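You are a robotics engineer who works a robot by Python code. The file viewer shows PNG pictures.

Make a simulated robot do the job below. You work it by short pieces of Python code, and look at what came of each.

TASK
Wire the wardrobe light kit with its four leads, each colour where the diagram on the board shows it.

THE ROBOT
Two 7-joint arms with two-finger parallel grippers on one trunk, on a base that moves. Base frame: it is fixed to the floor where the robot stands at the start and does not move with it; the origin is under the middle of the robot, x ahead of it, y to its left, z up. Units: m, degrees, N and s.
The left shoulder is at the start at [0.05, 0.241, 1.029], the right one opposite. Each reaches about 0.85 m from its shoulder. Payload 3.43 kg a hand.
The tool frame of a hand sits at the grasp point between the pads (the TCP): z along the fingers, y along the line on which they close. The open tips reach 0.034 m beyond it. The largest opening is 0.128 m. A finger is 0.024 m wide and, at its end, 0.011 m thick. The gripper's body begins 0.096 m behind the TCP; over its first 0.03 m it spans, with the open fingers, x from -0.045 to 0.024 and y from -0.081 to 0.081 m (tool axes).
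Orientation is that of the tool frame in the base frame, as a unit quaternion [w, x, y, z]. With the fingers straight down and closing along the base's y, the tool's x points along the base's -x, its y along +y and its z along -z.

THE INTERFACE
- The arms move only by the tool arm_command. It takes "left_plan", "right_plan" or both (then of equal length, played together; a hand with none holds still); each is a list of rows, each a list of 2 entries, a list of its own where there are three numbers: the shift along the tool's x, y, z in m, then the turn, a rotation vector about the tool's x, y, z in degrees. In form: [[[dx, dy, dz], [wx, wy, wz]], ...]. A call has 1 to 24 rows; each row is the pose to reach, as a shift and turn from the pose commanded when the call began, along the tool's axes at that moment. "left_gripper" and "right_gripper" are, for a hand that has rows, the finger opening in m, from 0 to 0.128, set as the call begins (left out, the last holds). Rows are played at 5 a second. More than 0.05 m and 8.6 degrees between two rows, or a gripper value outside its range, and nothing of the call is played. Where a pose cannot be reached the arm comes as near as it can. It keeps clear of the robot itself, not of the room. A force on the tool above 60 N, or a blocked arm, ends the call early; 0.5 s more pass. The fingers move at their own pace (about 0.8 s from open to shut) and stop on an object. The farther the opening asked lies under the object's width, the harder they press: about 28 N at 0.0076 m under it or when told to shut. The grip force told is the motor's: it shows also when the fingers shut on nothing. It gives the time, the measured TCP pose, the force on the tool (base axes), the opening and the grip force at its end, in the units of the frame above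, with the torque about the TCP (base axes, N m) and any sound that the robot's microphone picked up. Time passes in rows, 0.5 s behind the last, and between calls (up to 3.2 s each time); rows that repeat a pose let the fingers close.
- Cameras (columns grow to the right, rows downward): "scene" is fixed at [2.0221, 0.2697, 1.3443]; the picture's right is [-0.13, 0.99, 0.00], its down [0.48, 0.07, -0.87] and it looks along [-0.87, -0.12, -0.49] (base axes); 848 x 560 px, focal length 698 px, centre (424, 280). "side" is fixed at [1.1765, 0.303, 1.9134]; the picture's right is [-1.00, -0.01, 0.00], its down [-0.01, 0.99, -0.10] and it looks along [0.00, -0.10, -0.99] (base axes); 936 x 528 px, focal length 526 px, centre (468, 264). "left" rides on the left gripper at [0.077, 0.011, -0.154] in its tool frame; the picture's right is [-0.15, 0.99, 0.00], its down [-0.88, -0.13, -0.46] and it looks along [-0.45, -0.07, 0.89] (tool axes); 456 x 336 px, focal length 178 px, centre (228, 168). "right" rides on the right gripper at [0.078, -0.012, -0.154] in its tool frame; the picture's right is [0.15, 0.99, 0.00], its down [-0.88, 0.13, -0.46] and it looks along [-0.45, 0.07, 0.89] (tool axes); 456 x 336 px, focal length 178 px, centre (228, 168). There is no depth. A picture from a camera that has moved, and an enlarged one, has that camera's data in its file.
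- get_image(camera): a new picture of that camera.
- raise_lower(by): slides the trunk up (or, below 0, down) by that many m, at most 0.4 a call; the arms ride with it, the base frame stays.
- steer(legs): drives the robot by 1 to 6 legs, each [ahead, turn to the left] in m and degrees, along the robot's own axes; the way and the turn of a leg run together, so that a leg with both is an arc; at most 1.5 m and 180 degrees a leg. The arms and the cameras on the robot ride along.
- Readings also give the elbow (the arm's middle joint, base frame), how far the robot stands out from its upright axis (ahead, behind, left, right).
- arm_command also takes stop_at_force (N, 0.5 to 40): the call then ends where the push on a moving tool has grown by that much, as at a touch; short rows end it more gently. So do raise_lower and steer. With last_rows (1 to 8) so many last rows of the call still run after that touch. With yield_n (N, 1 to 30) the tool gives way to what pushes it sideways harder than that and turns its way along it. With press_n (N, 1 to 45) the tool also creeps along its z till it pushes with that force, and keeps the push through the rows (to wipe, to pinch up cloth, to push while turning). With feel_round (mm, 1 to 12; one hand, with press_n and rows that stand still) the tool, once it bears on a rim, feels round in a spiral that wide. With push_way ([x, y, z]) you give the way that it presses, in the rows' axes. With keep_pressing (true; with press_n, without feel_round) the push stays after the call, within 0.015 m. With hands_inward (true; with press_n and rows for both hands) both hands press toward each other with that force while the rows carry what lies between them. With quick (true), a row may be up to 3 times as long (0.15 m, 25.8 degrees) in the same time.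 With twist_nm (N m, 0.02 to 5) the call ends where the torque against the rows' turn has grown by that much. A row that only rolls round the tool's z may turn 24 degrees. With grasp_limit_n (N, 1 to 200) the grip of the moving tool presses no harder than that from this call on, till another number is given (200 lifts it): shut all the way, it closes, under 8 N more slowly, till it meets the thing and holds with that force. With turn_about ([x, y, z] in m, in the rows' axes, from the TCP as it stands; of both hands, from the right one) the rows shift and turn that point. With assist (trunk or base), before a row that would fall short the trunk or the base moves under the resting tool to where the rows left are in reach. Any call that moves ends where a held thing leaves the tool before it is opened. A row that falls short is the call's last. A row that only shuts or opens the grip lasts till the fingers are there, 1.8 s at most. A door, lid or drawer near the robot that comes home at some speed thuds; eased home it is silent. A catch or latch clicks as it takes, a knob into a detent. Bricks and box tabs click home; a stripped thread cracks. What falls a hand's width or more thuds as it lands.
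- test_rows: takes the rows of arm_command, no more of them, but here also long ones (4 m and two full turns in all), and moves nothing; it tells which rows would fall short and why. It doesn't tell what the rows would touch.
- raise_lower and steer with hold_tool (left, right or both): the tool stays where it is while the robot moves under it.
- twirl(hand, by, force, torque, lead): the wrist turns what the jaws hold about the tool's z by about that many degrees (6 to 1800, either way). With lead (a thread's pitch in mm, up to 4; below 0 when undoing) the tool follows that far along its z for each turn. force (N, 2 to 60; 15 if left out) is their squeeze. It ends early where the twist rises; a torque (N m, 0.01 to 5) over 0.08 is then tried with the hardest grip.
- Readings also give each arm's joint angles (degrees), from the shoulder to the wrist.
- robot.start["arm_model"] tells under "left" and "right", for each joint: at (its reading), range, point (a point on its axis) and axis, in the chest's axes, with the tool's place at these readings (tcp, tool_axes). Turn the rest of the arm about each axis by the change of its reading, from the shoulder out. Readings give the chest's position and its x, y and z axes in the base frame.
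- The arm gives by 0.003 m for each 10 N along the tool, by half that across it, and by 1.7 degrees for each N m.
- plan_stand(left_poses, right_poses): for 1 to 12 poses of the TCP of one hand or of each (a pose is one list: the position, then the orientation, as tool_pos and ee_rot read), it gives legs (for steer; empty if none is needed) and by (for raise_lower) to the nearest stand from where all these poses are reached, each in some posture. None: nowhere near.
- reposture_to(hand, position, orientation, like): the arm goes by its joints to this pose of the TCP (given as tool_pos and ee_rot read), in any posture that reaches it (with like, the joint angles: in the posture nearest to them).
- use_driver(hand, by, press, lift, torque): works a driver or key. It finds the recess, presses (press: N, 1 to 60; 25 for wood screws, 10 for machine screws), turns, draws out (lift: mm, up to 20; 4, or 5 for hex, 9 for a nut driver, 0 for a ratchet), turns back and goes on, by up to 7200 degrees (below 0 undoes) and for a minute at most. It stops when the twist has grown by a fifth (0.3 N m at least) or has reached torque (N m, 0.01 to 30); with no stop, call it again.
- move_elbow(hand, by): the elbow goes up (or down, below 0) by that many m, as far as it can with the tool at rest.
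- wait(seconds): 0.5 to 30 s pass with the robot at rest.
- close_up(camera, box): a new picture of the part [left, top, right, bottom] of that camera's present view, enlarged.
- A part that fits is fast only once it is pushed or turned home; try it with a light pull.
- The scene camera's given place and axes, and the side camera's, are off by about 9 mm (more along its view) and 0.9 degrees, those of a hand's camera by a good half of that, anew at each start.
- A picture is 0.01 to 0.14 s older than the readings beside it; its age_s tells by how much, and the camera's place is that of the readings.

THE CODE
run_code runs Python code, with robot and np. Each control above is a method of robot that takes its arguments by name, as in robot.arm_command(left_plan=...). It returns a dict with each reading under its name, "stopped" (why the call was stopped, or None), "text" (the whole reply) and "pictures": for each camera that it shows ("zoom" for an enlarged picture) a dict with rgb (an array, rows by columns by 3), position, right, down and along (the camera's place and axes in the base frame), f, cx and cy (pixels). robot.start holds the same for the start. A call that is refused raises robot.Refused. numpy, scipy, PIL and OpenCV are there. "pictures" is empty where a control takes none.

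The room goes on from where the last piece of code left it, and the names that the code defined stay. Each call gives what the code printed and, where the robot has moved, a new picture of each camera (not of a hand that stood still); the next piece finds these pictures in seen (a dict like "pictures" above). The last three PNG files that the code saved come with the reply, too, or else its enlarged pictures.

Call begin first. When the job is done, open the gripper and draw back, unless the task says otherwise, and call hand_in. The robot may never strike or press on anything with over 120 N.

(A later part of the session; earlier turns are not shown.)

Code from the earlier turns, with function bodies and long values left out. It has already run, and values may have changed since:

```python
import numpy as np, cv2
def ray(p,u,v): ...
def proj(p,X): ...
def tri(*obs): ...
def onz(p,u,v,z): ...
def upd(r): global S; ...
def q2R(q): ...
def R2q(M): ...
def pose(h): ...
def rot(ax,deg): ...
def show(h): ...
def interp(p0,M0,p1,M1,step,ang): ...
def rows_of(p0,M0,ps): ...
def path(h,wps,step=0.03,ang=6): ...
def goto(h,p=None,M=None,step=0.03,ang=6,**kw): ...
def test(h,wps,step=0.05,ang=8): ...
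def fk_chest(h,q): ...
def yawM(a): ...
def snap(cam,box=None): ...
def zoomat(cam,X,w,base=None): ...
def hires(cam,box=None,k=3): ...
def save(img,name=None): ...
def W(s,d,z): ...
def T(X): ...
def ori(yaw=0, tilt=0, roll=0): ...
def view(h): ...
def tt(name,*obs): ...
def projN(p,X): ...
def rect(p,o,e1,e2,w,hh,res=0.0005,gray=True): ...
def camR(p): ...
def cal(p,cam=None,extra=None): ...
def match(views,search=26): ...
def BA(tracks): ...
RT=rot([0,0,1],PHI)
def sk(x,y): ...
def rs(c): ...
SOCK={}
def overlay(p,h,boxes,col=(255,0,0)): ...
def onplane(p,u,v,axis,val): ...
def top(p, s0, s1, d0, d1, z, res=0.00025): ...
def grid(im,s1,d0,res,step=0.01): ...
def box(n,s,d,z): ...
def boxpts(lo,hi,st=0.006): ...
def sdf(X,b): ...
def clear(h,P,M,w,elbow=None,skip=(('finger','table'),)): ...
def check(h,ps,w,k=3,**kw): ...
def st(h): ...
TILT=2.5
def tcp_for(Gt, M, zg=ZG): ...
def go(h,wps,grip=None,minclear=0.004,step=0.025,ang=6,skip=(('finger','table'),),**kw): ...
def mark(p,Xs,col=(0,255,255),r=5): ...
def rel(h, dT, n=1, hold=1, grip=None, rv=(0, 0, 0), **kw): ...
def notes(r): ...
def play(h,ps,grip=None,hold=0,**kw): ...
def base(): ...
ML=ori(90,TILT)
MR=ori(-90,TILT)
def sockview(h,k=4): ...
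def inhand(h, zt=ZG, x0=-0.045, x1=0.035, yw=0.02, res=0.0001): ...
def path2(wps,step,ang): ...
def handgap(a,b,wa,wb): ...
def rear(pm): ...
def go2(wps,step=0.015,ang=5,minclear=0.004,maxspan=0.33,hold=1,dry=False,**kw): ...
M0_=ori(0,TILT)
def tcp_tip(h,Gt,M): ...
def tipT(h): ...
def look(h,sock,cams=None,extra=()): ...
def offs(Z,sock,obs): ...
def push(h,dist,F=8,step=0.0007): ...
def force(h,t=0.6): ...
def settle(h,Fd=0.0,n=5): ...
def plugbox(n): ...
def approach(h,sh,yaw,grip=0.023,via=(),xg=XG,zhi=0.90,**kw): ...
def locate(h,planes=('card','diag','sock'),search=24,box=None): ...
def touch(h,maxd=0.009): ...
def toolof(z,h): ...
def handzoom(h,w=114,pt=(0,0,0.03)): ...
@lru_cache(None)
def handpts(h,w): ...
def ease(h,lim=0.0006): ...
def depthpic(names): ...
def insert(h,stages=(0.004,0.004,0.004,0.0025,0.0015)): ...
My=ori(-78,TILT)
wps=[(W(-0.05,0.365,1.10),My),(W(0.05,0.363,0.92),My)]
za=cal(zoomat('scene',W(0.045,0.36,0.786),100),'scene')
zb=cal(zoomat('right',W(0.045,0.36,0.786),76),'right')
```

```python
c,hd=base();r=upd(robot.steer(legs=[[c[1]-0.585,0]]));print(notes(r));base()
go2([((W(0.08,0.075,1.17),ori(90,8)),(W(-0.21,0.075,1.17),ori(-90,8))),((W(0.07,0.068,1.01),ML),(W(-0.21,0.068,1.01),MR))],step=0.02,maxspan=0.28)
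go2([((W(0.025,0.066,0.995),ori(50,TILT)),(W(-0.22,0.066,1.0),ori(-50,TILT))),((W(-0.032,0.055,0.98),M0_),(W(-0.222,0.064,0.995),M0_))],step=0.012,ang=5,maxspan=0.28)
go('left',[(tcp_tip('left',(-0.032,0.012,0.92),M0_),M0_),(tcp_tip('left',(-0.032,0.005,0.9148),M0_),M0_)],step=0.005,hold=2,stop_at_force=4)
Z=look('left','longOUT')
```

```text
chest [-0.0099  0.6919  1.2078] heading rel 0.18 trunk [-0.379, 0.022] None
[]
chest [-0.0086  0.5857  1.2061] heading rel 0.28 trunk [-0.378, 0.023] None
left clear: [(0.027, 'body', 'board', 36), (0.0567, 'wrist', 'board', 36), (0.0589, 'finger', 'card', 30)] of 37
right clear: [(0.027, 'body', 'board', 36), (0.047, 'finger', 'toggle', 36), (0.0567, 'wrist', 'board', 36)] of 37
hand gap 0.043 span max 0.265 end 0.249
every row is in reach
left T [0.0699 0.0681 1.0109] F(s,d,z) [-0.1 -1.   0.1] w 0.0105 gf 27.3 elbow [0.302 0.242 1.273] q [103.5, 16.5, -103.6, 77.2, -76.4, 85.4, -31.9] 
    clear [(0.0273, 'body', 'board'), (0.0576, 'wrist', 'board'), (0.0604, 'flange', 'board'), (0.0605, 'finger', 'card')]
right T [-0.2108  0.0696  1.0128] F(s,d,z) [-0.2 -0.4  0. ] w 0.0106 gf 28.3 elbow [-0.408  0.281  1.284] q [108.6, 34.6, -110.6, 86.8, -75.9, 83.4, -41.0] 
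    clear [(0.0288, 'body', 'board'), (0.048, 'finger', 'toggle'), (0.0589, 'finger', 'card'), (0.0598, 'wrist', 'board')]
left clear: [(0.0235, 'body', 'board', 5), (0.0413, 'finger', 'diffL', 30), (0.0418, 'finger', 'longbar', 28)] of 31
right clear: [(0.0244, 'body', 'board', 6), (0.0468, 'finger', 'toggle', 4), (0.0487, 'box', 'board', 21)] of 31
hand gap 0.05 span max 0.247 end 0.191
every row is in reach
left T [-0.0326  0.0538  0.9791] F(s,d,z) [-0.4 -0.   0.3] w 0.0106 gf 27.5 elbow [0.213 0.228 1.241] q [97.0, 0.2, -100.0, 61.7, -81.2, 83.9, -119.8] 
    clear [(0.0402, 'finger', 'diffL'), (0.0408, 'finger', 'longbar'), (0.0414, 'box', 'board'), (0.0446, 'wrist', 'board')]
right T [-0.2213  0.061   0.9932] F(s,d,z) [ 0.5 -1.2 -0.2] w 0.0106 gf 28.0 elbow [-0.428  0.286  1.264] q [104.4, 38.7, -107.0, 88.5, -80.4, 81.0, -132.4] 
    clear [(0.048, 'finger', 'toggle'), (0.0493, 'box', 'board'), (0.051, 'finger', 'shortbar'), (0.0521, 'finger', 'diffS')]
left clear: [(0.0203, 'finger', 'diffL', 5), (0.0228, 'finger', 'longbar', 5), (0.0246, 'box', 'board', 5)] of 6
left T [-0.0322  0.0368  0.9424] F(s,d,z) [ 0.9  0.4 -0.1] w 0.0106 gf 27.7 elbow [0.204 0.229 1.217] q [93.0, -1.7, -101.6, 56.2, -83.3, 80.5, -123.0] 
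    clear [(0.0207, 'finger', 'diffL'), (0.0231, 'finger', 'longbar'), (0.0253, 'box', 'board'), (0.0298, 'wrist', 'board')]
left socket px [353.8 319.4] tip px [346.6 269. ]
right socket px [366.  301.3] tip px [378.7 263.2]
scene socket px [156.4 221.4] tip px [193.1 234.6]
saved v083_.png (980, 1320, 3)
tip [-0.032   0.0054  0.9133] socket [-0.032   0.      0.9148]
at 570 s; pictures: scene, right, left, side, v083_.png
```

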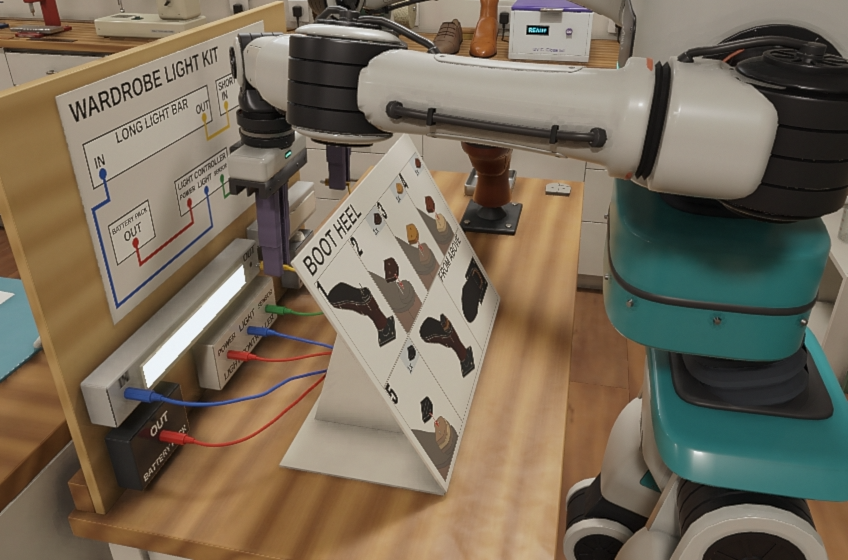

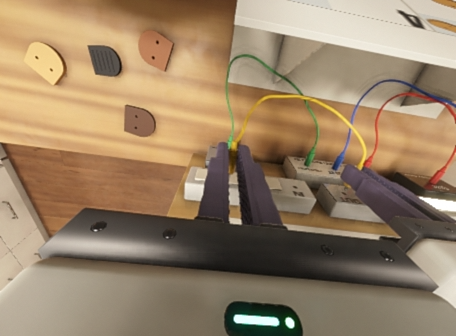

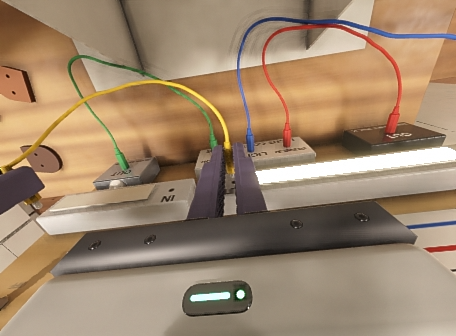

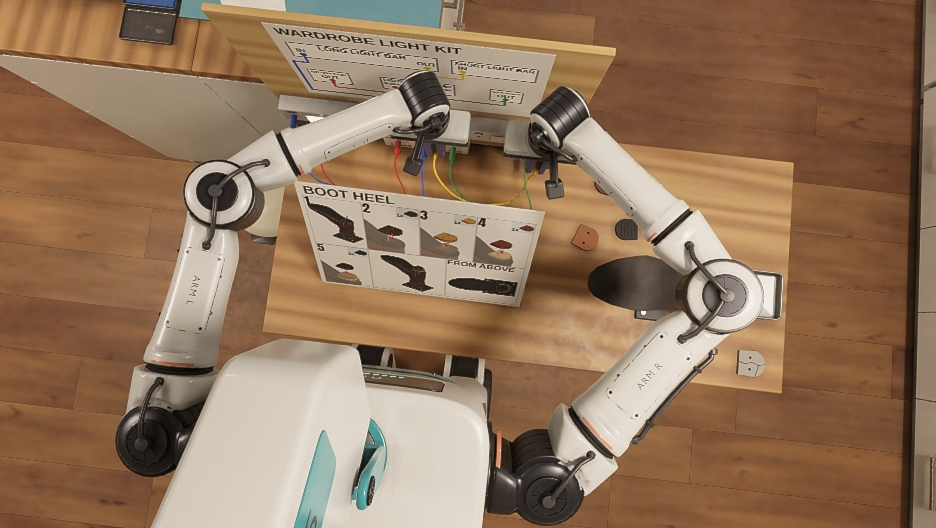

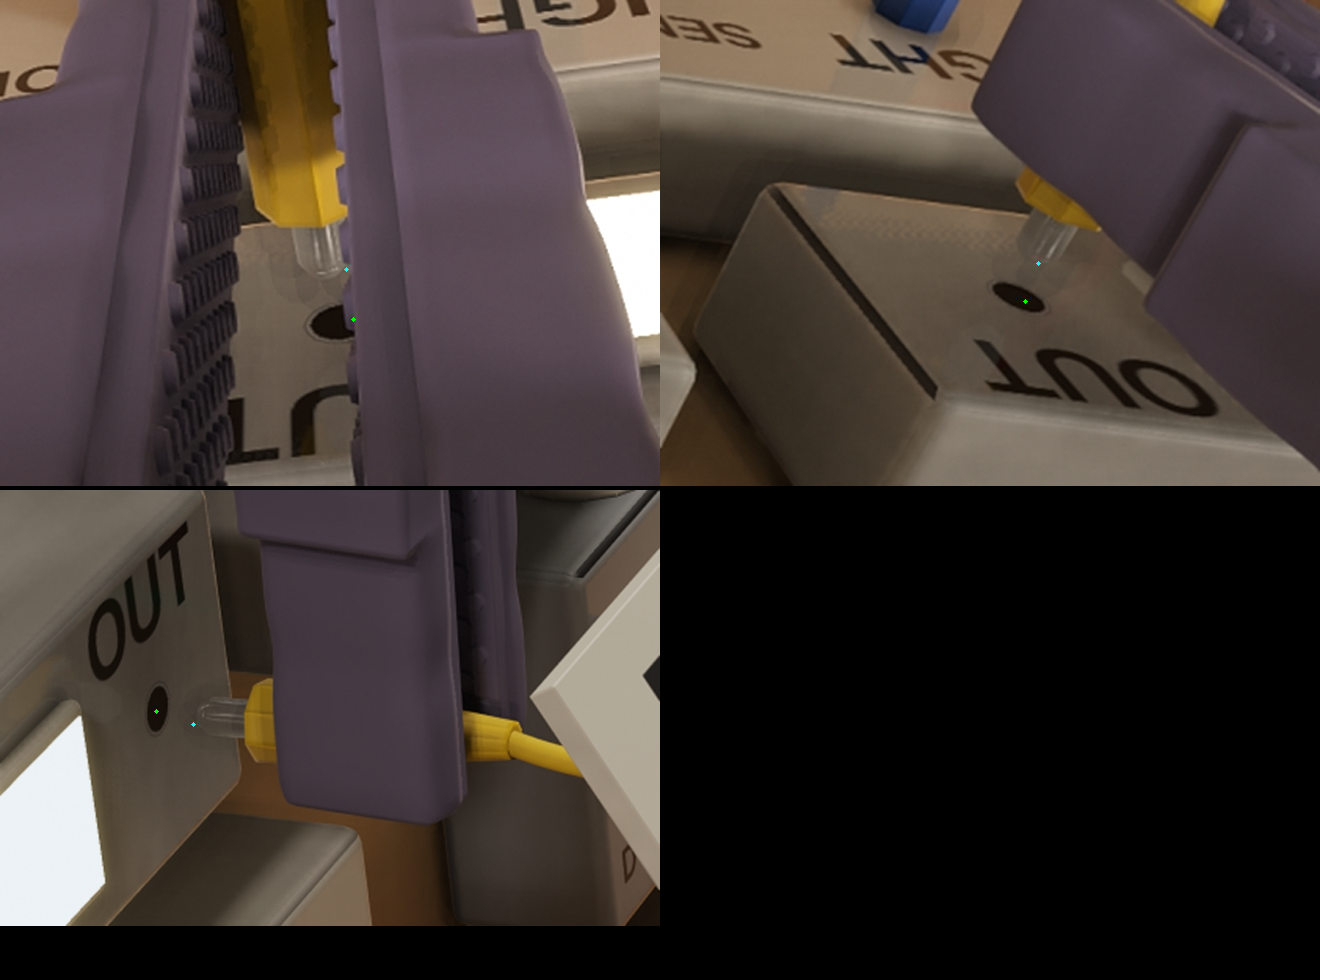

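```python
o=offs(Z,'longOUT',{'left':((340,322),(323,269)),'right':((359,297),(377,255)),'scene':((157,219),(204,223))})
rel('left',(-o[0],0.0018-o[1],-o[2]-0.0002),n=2,hold=2)
Z=look('left','longOUT')
```

```text
offset mm (s,d,z) [-0.8122  6.7603 -0.1728] res px [ 0.6 -0.9 -0.7  0.8  0.3 -0.6]
left socket px [352.2 296.8] tip px [350.4 294.4]
right socket px [374.9 283.9] tip px [369.1 281.1]
scene socket px [174.9 225.6] tip px [174.8 230.4]
saved v084_.png (980, 1320, 3)
tip [-0.0322 -0.0002  0.9139] socket [-0.032   0.      0.9148]
at 571 s; pictures: scene, left, side, v084_.png
```

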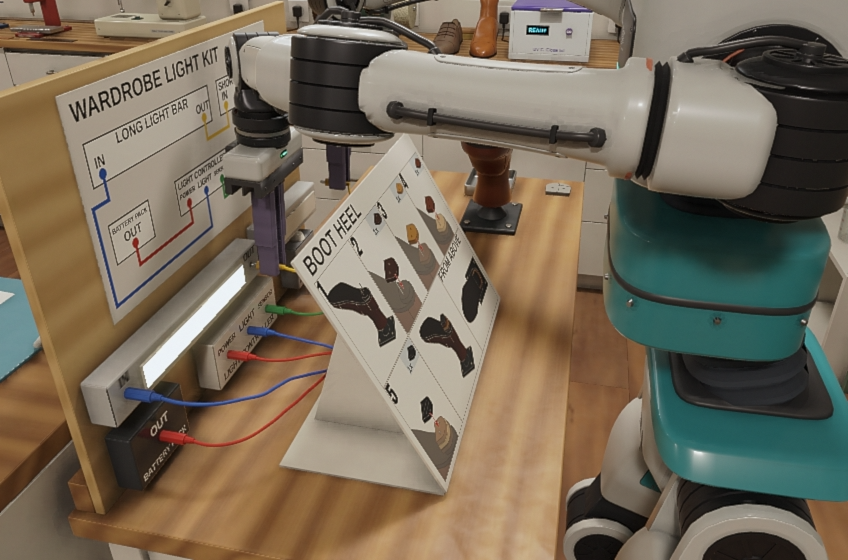

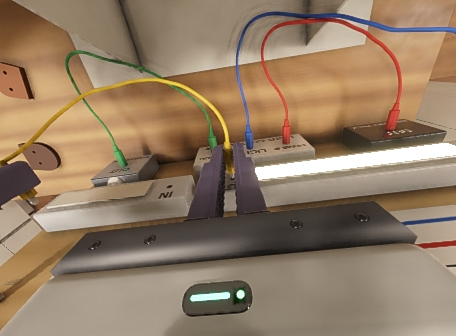

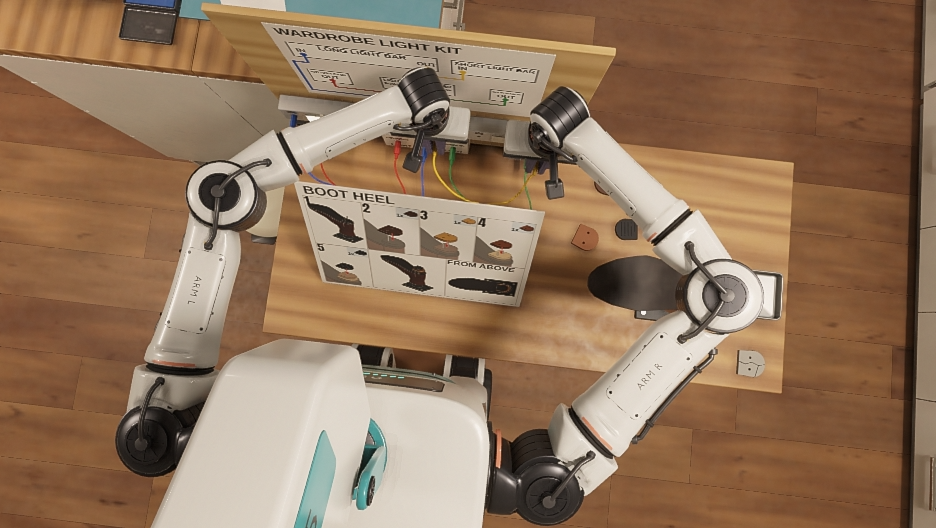

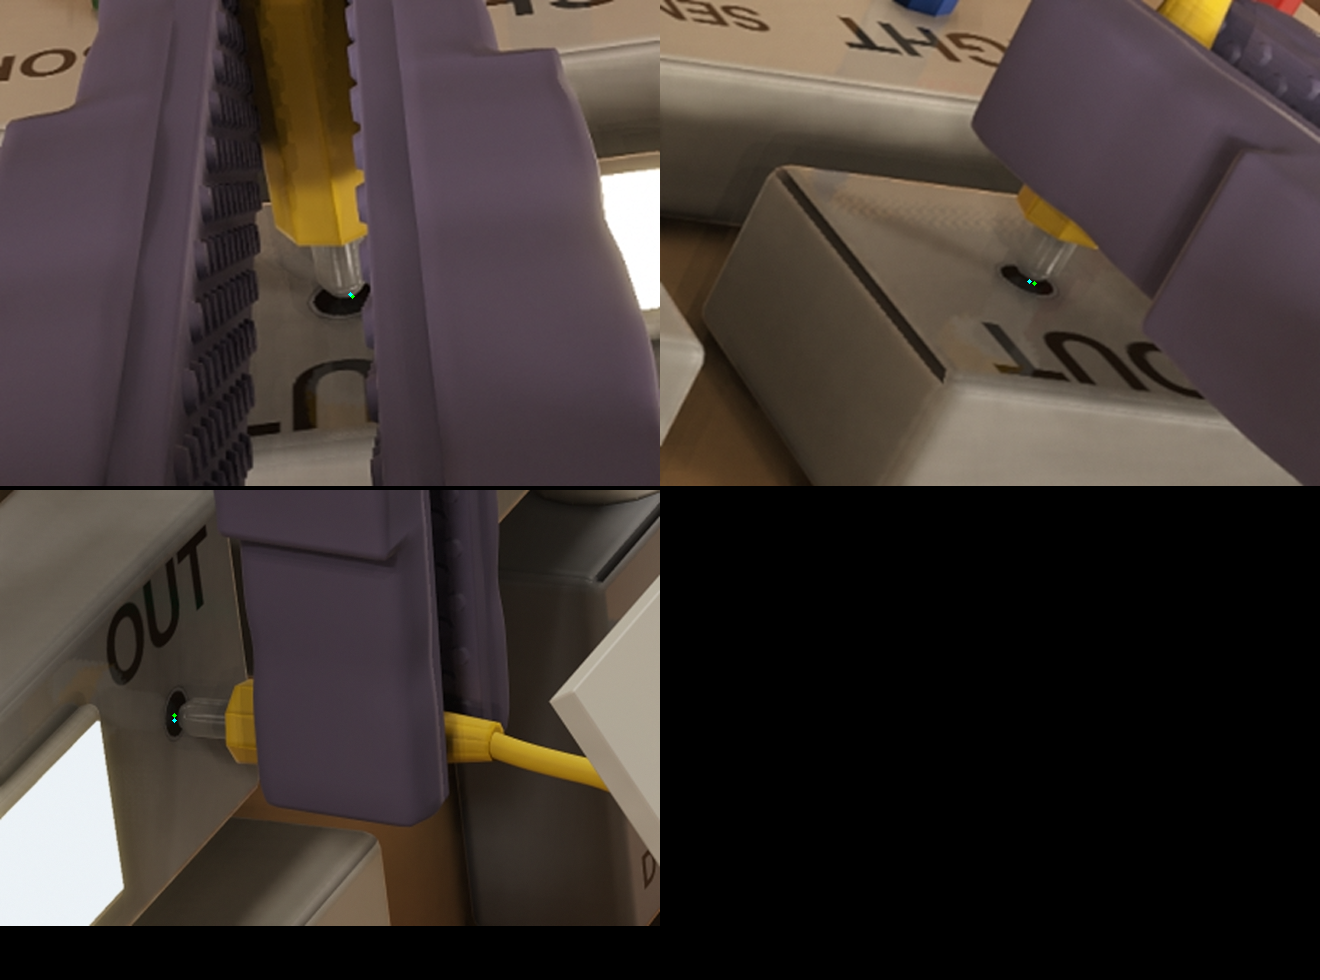

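```python
st('left'); st('right')
print(SOCK)
Z=look('left','longOUT')
```

```text
left T [-0.0322  0.0312  0.9429] F(s,d,z) [ 0.  -0.1  0. ] w 0.0105 gf 28.5 elbow [0.203 0.229 1.216] q [92.8, -2.2, -101.5, 54.3, -83.2, 80.7, -124.3] 
    clear [(0.0156, 'finger', 'diffL'), (0.0175, 'finger', 'longbar'), (0.0201, 'box', 'board'), (0.0249, 'wrist', 'board')]
right T [-0.2213  0.0611  0.9932] F(s,d,z) [ 0.8 -0.5 -0.4] w 0.0106 gf 28.1 elbow [-0.428  0.286  1.264] q [104.4, 38.7, -107.0, 88.5, -80.4, 81.0, -132.2] 
    clear [(0.0481, 'finger', 'toggle'), (0.0494, 'box', 'board'), (0.0512, 'finger', 'shortbar'), (0.0522, 'finger', 'diffS')]
{'longIN': array([0.2469, 0.    , 0.9148]), 'longOUT': array([-0.032 ,  0.    ,  0.9148]), 'shortIN': array([-0.1118,  0.    ,  0.9148]), 'batt': array([0.2122, 0.    , 0.83  ]), 'power': array([0.0557, 0.    , 0.83  ]), 'light': array([-0.0022,  0.    ,  0.83  ]), 'sensor': array([-0.06,  0.  ,  0.83]), 'door': array([-0.2164,  0.    ,  0.83  ])}
left socket px [352.2 296.8] tip px [350.4 294.4]
right socket px [374.9 283.9] tip px [369.1 281.1]
scene socket px [174.9 225.6] tip px [174.8 230.4]
saved v085_.png (980, 1320, 3)
tip [-0.0322 -0.0002  0.9139] socket [-0.032   0.      0.9148]
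at 571 s; pictures: v085_.png
```

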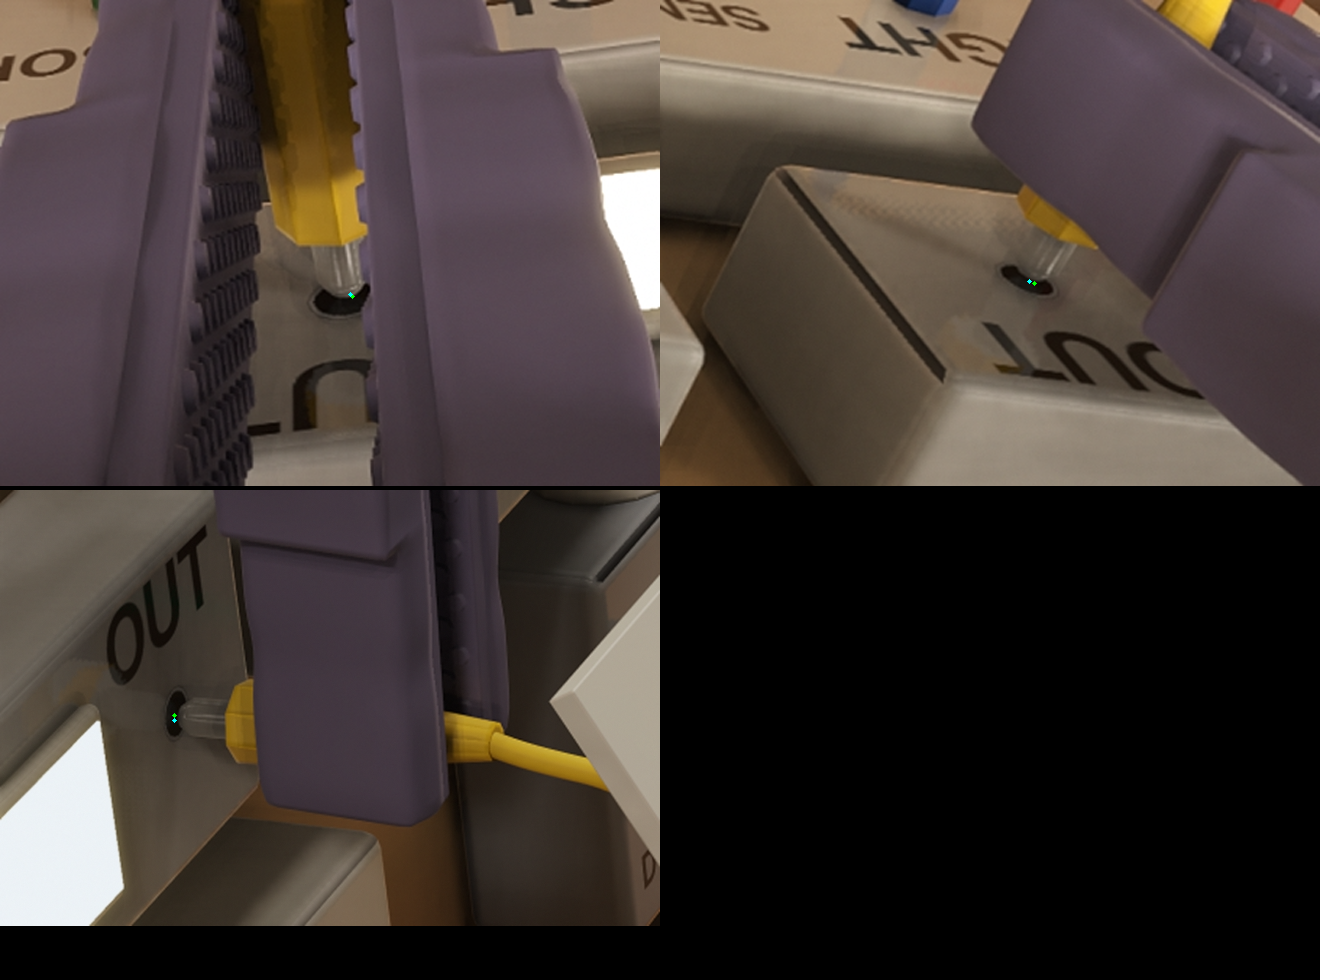

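```python
ok=insert('left',(0.0045,0.004,0.004,0.0025,0.0015,0.001))
Z=look('left','longOUT')
```

```text
[] tip [-30.7213  -3.3231 915.4333] F [-0.6  3.3  0.7] tq [ 0.09  0.02 -0.04] w 0.0105
  F [-1.   2.7  0.2]
[] tip [-32.2254  -3.6708 914.3146] F [0.7 7.  2.7] tq [ 0.14 -0.03  0.05] w 0.0105
  F [1.2 6.9 2.1]
[] tip [-31.1936  -5.5572 914.6762] F [ 0.3 11.3  0.5] tq [ 0.26 -0.03  0.03] w 0.0105
  F [ 0.6 10.9  1. ]
['heard: snap']
['heard: snap'] tip [-31.0661 -10.5617 914.376 ] F [2.1 9.2 0.4] tq [0.23 0.02 0.03] w 0.0105
  F [ 0.   9.5 -0.3]
[] tip [-31.0599 -10.5779 914.2883] F [-0.  11.8  0.2] tq [ 0.26 -0.02  0.07] w 0.0105
  F [ 1.  12.2  0.4]
snap True
left socket px [339.4 254.6] tip px [362.5 338.2]
right socket px [388.1 253.2] tip px [356.7 311.9]
scene socket px [210.8 229.4] tip px [138.5 228.2]
saved v086_.png (980, 1320, 3)
tip [-0.0311 -0.0106  0.9143] socket [-0.032   0.      0.9148]
at 583 s; pictures: scene, left, side, v086_.png
```

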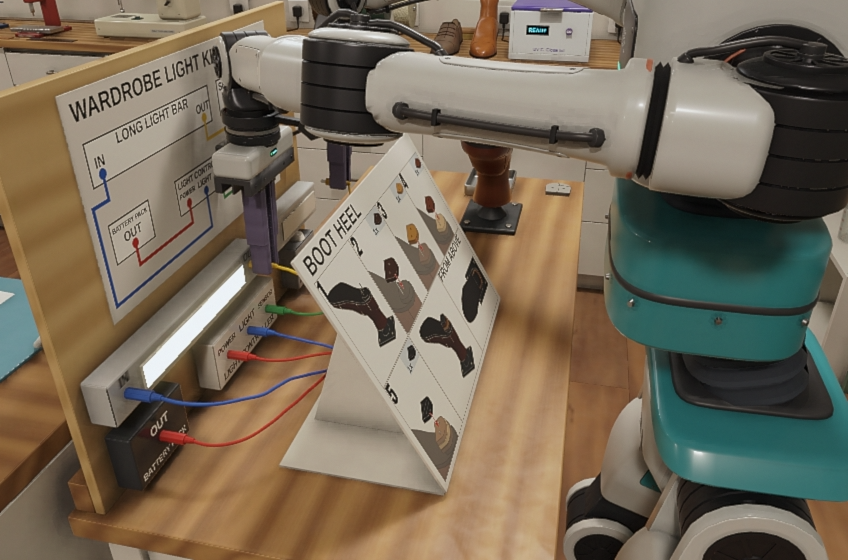

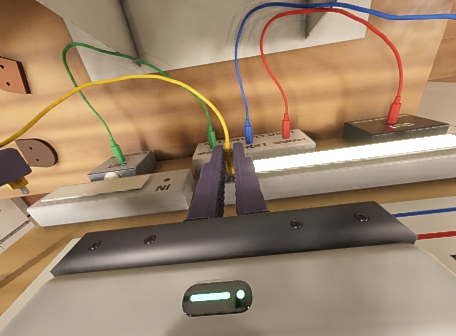

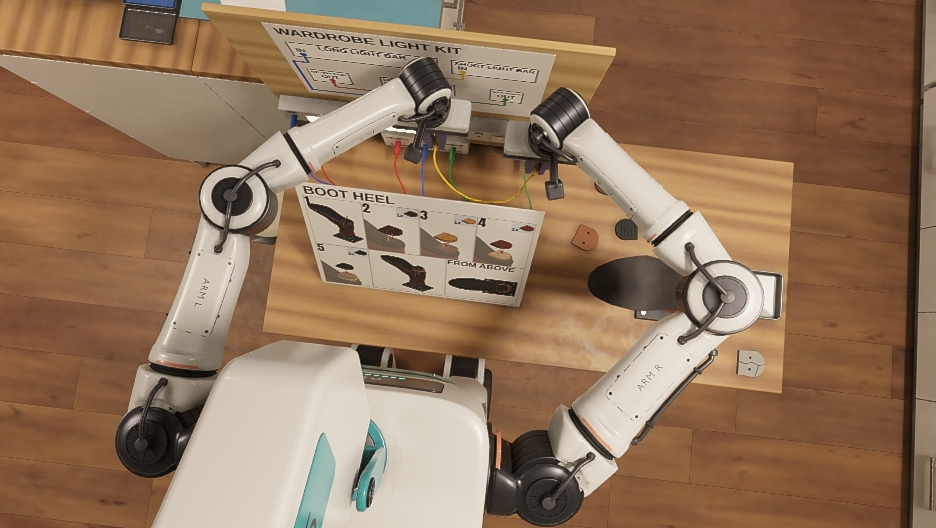

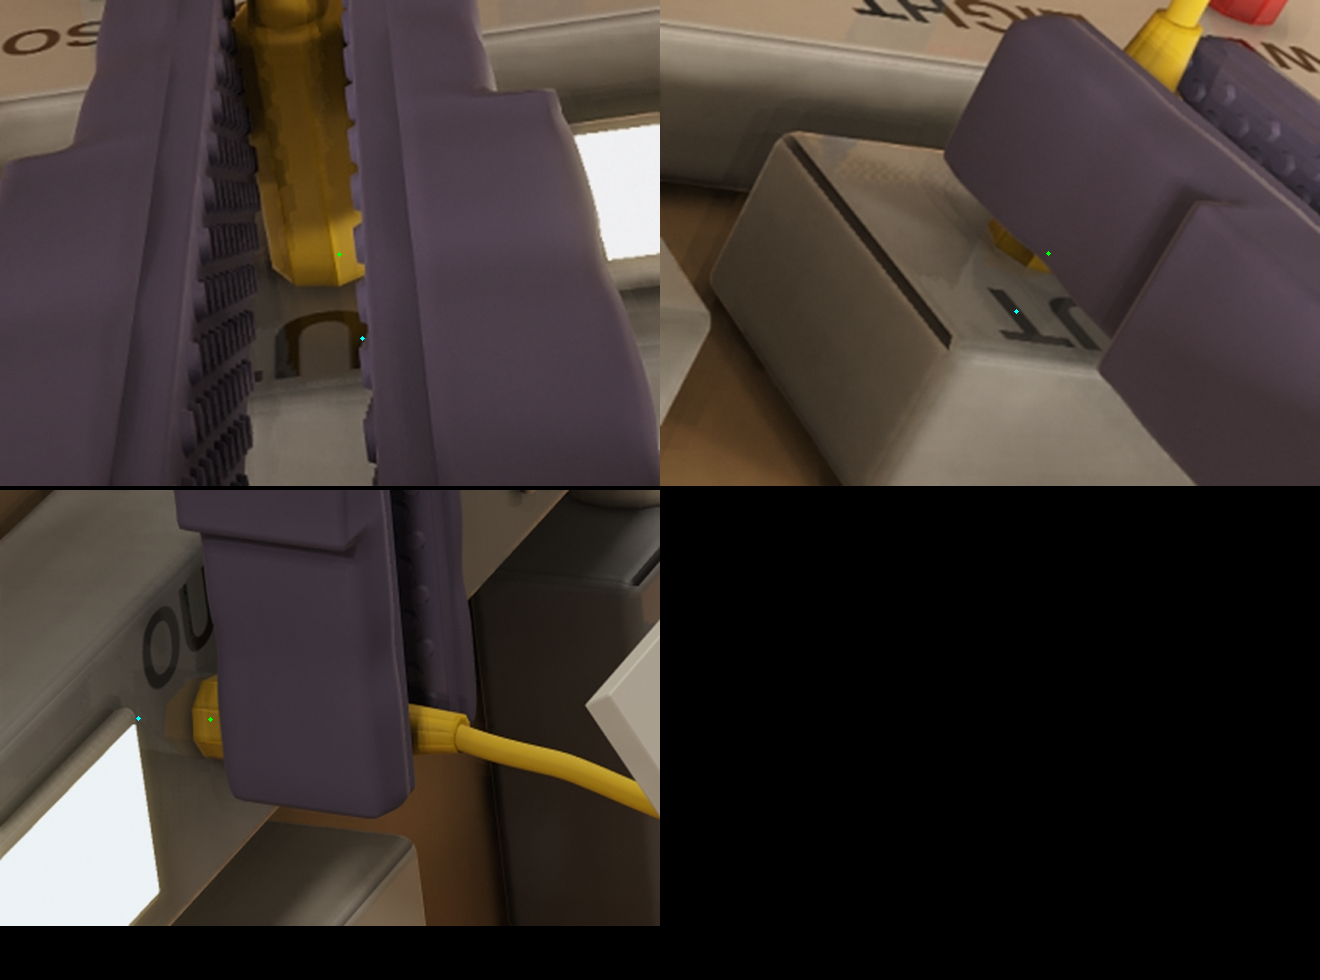

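```python
push('left',0.001,5,step=0.0005); settle('left',-1.5,6); settle('left',2.0,3); r=rel('left',(0,0,0),hold=3,grip=0.021);print(notes(r))
st('left')
Z=look('left','longOUT')
```

```text
[] tip [-30.9629 -10.6371 914.3464] F [ 0.3 13.1  0.6] tq [ 0.29 -0.03  0.05] w 0.0105
  F [ 0.1 13.7  0.2] tip [-31.  -10.6 914.3]
  F [ 0.9 10.2 -0.4] tip [-31.1 -10.6 914.3]
  F [ 0.7  5.2 -1.1] tip [-31.1 -10.6 914.3]
  F [-0.3  3.1 -0.6] tip [-31.  -10.6 914.3]
  F [-0.7  0.5 -1. ] tip [-31.  -10.6 914.3]
  F [-0.1 -0.3  0.4] tip [-31.  -10.6 914.3]
  F [1.1 0.4 0.1] tip [-31.  -10.6 914.3]
  F [-1.   0.3 -0.9] tip [-31.  -10.6 914.3]
  F [0.3 0.9 0.6] tip [-31.  -10.6 914.3]
[]
left T [-0.0324  0.0205  0.9438] F(s,d,z) [-1.  -0.3  0.6] w 0.0208 gf 0.1 elbow [0.193 0.228 1.213] q [92.3, -4.0, -101.2, 49.4, -83.0, 81.2, -127.4] 
    clear [(0.0041, 'finger', 'diffL'), (0.0069, 'finger', 'longbar'), (0.0091, 'box', 'board'), (0.0135, 'wrist', 'board')]
left socket px [346.  250.9] tip px [357.1 340.2]
right socket px [391.9 251. ] tip px [352.3 312.8]
scene socket px [210.1 232.7] tip px [139.2 224.2]
saved v087_.png (980, 1320, 3)
tip [-0.0324 -0.0109  0.9147] socket [-0.032   0.      0.9148]
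at 596 s; pictures: scene, left, side, v087_.png
```

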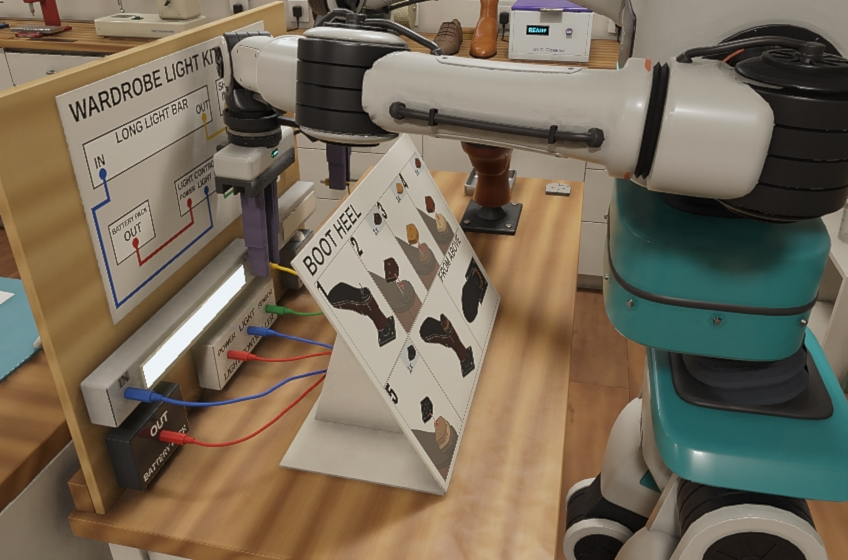

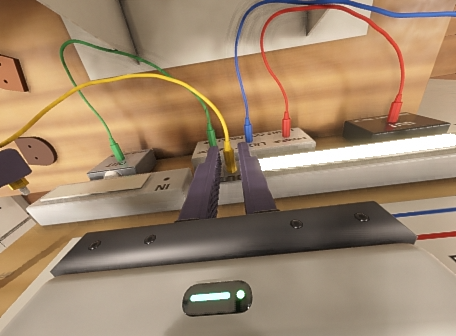

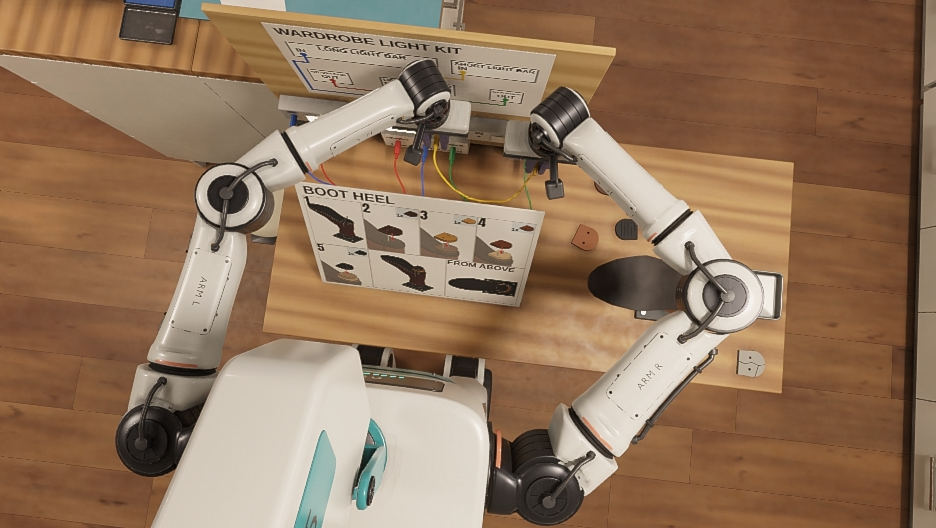

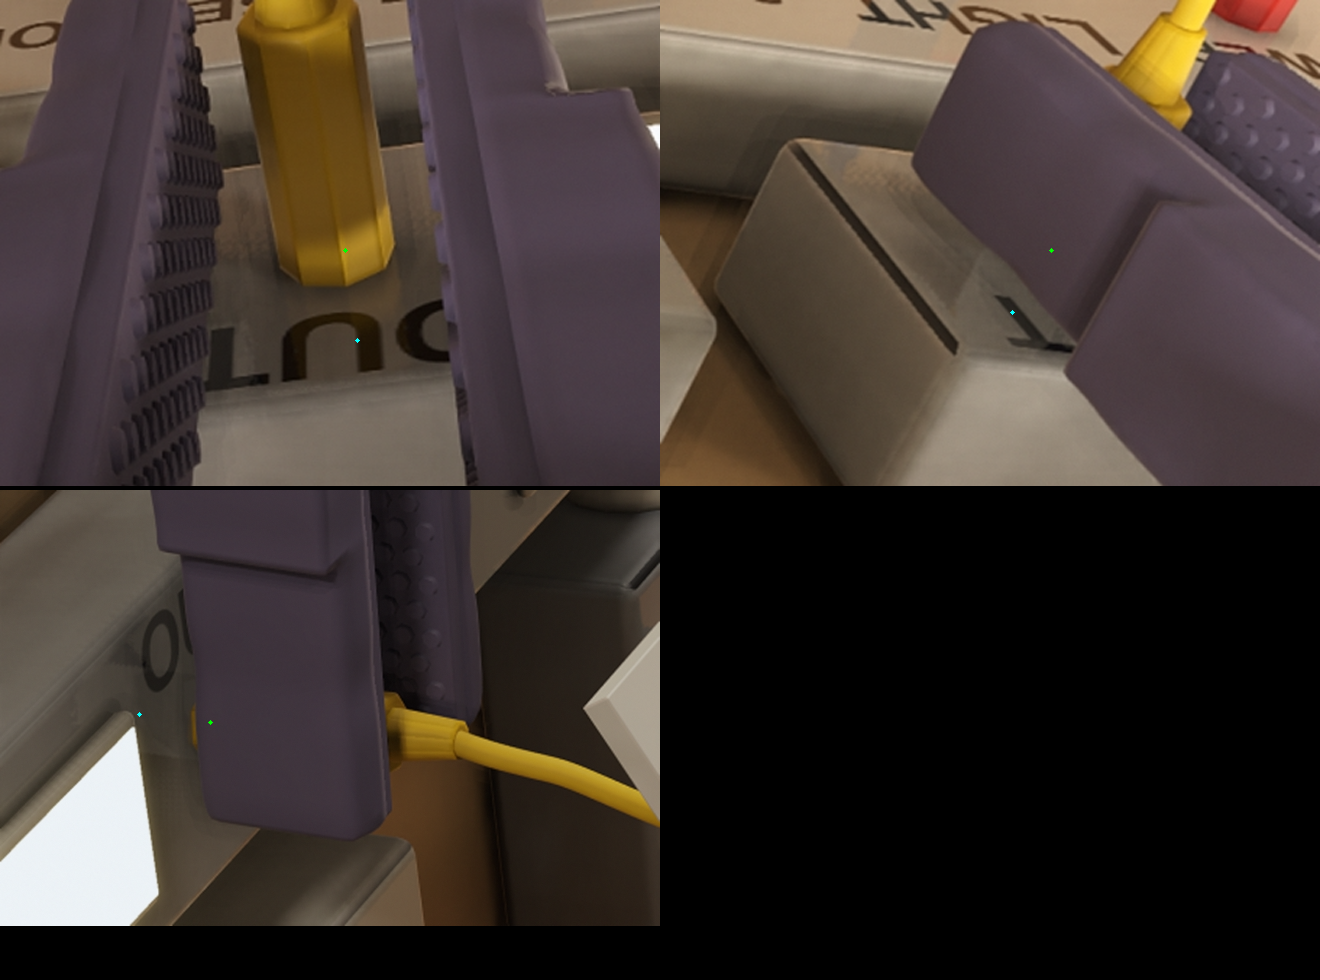

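```python
r=go('left',[(pose('left')[0]+RT@np.array([0,0.004,0.02]),M0_),(W(-0.03,0.05,1.0),M0_),(W(0.11,0.06,1.0),M0_)],step=0.012)
plugbox('longOUT');st('left')
r=go('right',[(W(-0.125,0.058,0.98),M0_),(tcp_tip('right',(-0.1118,0.014,0.925),M0_),M0_)],step=0.006,hold=2,stop_at_force=4)
st('right')
Z=look('right','shortIN')
```

```text
left clear: [(0.0051, 'finger', 'diffL', 0), (0.0082, 'finger', 'longbar', 0), (0.0103, 'box', 'board', 0)] of 27
left T [0.1111 0.0622 0.9988] F(s,d,z) [ 0.8 -0.1 -0.8] w 0.0208 gf 0.0 elbow [0.349 0.256 1.258] q [99.9, 25.7, -99.8, 83.6, -82.9, 84.0, -123.2] 
    clear [(0.0509, 'box', 'board'), (0.0543, 'finger', 'longbar'), (0.0563, 'finger', 'diffL'), (0.0587, 'wrist', 'board')]
left T [0.1111 0.0622 0.9988] F(s,d,z) [ 0.8 -0.1 -0.8] w 0.0208 gf 0.0 elbow [0.349 0.256 1.258] q [99.9, 25.7, -99.8, 83.6, -82.9, 84.0, -123.2] 
    clear [(0.0509, 'box', 'board'), (0.0543, 'finger', 'longbar'), (0.0563, 'finger', 'diffL'), (0.0587, 'wrist', 'board')]
right clear: [(0.0292, 'finger', 'diffS', 16), (0.0318, 'finger', 'shortbar', 16), (0.0336, 'box', 'board', 16)] of 17
right T [-0.1131  0.0473  0.9539] F(s,d,z) [-0.7 -0.3 -0.7] w 0.0106 gf 27.4 elbow [-0.346  0.241  1.242] q [97.7, 21.5, -105.6, 78.2, -82.0, 77.5, -124.3] 
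    clear [(0.0309, 'finger', 'diffS'), (0.0338, 'finger', 'shortbar'), (0.0354, 'box', 'board'), (0.0393, 'wrist', 'board')]
right T [-0.1131  0.0473  0.9539] F(s,d,z) [-0.7 -0.3 -0.7] w 0.0106 gf 27.4 elbow [-0.346  0.241  1.242] q [97.7, 21.5, -105.6, 78.2, -82.0, 77.5, -124.3] 
    clear [(0.0309, 'finger', 'diffS'), (0.0338, 'finger', 'shortbar'), (0.0354, 'box', 'board'), (0.0393, 'wrist', 'board')]
right socket px [363.7 333.6] tip px [373.6 258. ]
left socket px [431.3 307.2] tip px [318.6 257.6]
scene socket px [130.8 254. ] tip px [227.2 201.1]
saved v088_.png (980, 1320, 3)
tip [-0.113   0.0161  0.9247] socket [-0.1118  0.      0.9148]
at 606 s; pictures: scene, right, left, side, v088_.png
```

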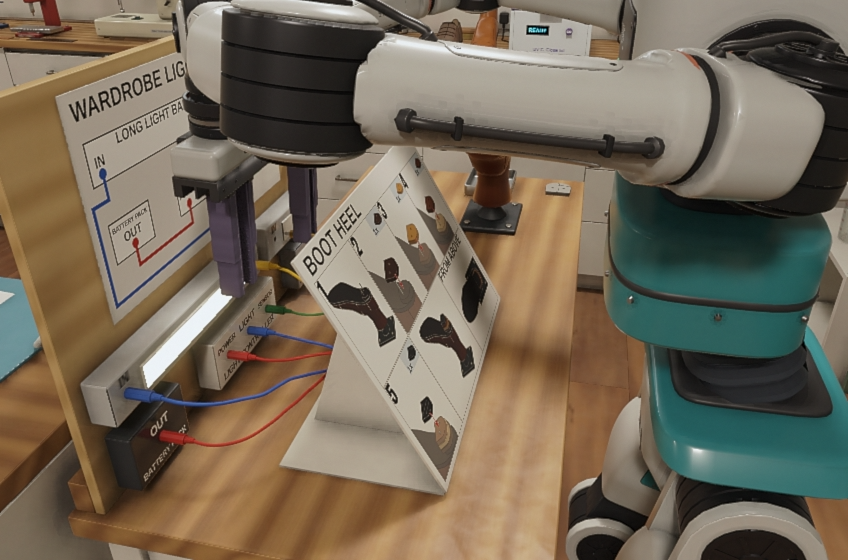

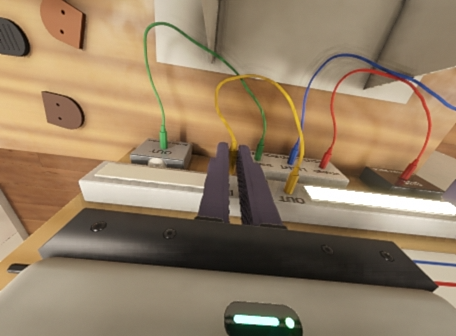

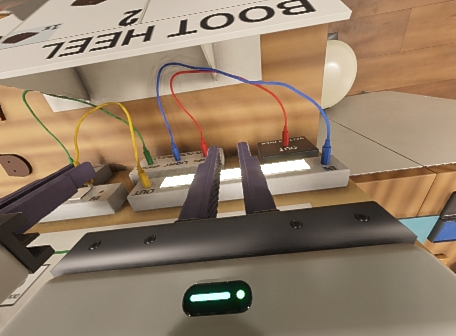

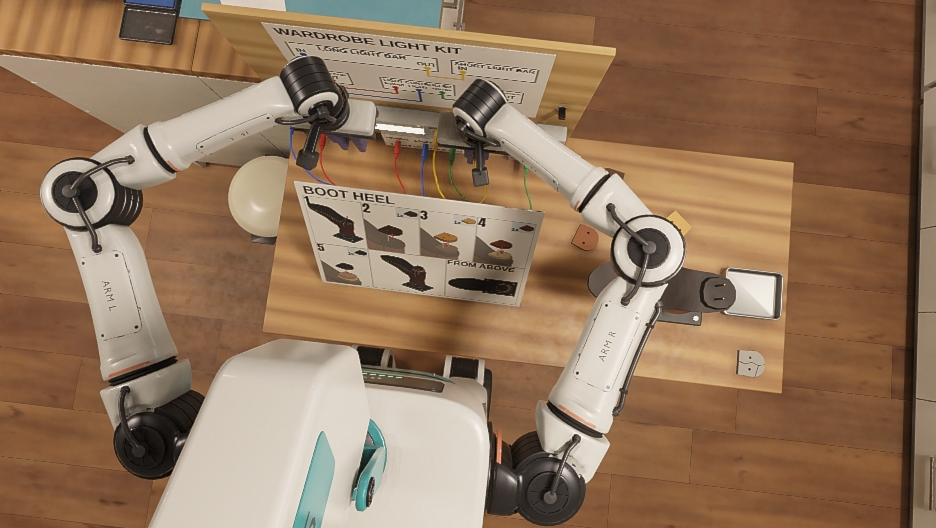

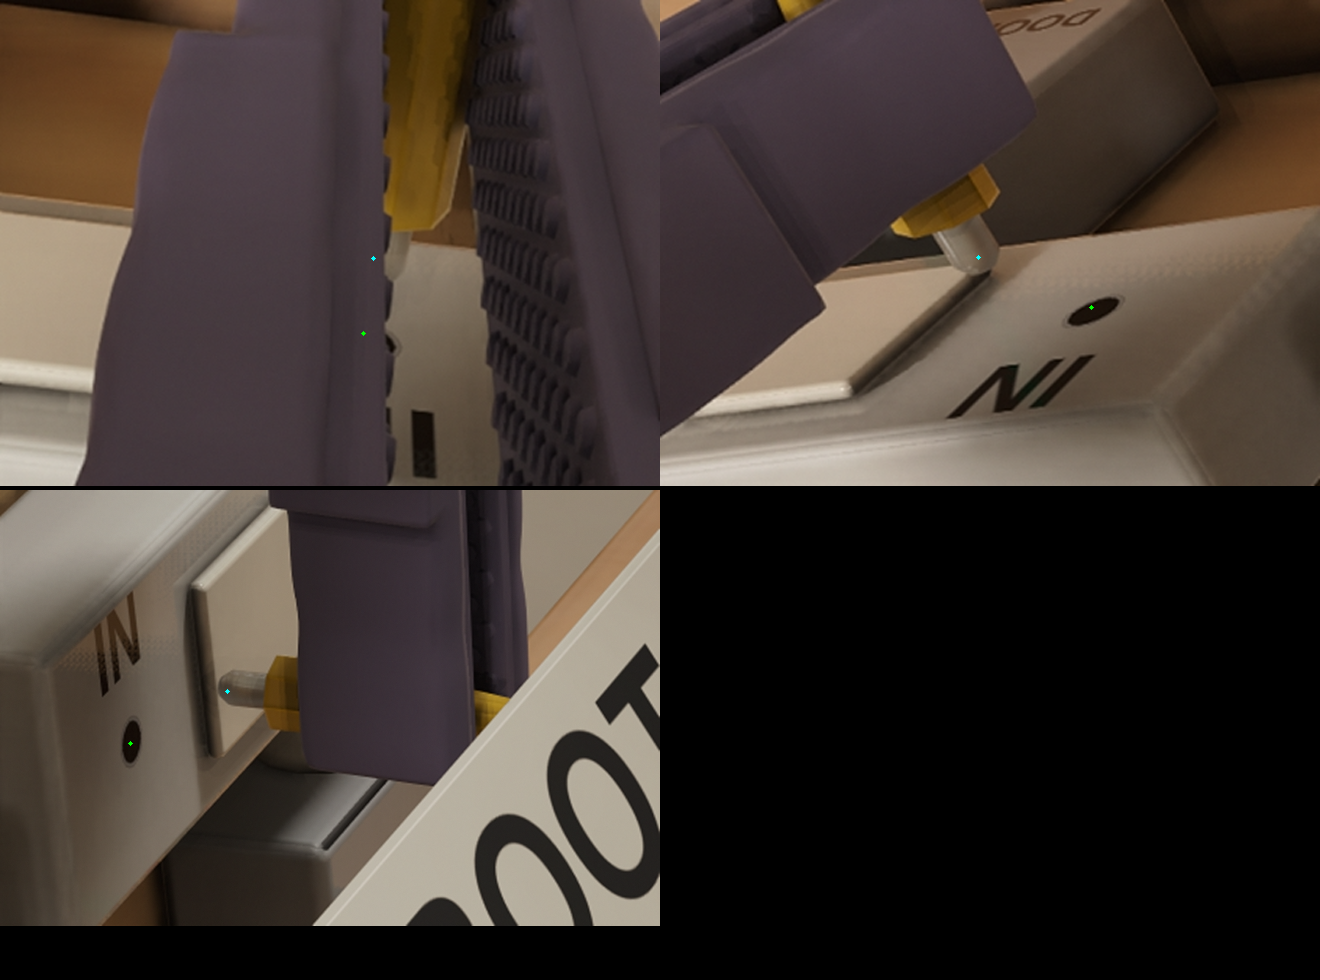

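```python
r=go('right',[(tcp_tip('right',(-0.1118,0.009,0.916),M0_),M0_),(tcp_tip('right',(-0.1118,0.005,0.9148),M0_),M0_)],step=0.004,hold=2,stop_at_force=4)
Z=look('right','shortIN')
```

```text
right clear: [(0.0207, 'finger', 'diffS', 2), (0.0228, 'finger', 'shortbar', 2), (0.0246, 'box', 'board', 2)] of 3
right T [-0.1105  0.0352  0.9444] F(s,d,z) [ 0.  -0.3  1.1] w 0.0106 gf 28.1 elbow [-0.336  0.236  1.236] q [96.4, 19.8, -105.9, 74.7, -82.7, 76.9, -126.3] 
    clear [(0.0202, 'finger', 'diffS'), (0.0216, 'finger', 'shortbar'), (0.0239, 'box', 'board'), (0.0283, 'wrist', 'board')]
right socket px [360.3 312.1] tip px [378.  285.6]
left socket px [378.5 292.7] tip px [371.  272.3]
scene socket px [168.5 226.7] tip px [188.5 229.4]
saved v089_.png (980, 1320, 3)
tip [-0.1106  0.0038  0.9153] socket [-0.1118  0.      0.9148]
at 608 s; pictures: scene, right, side, v089_.png
```

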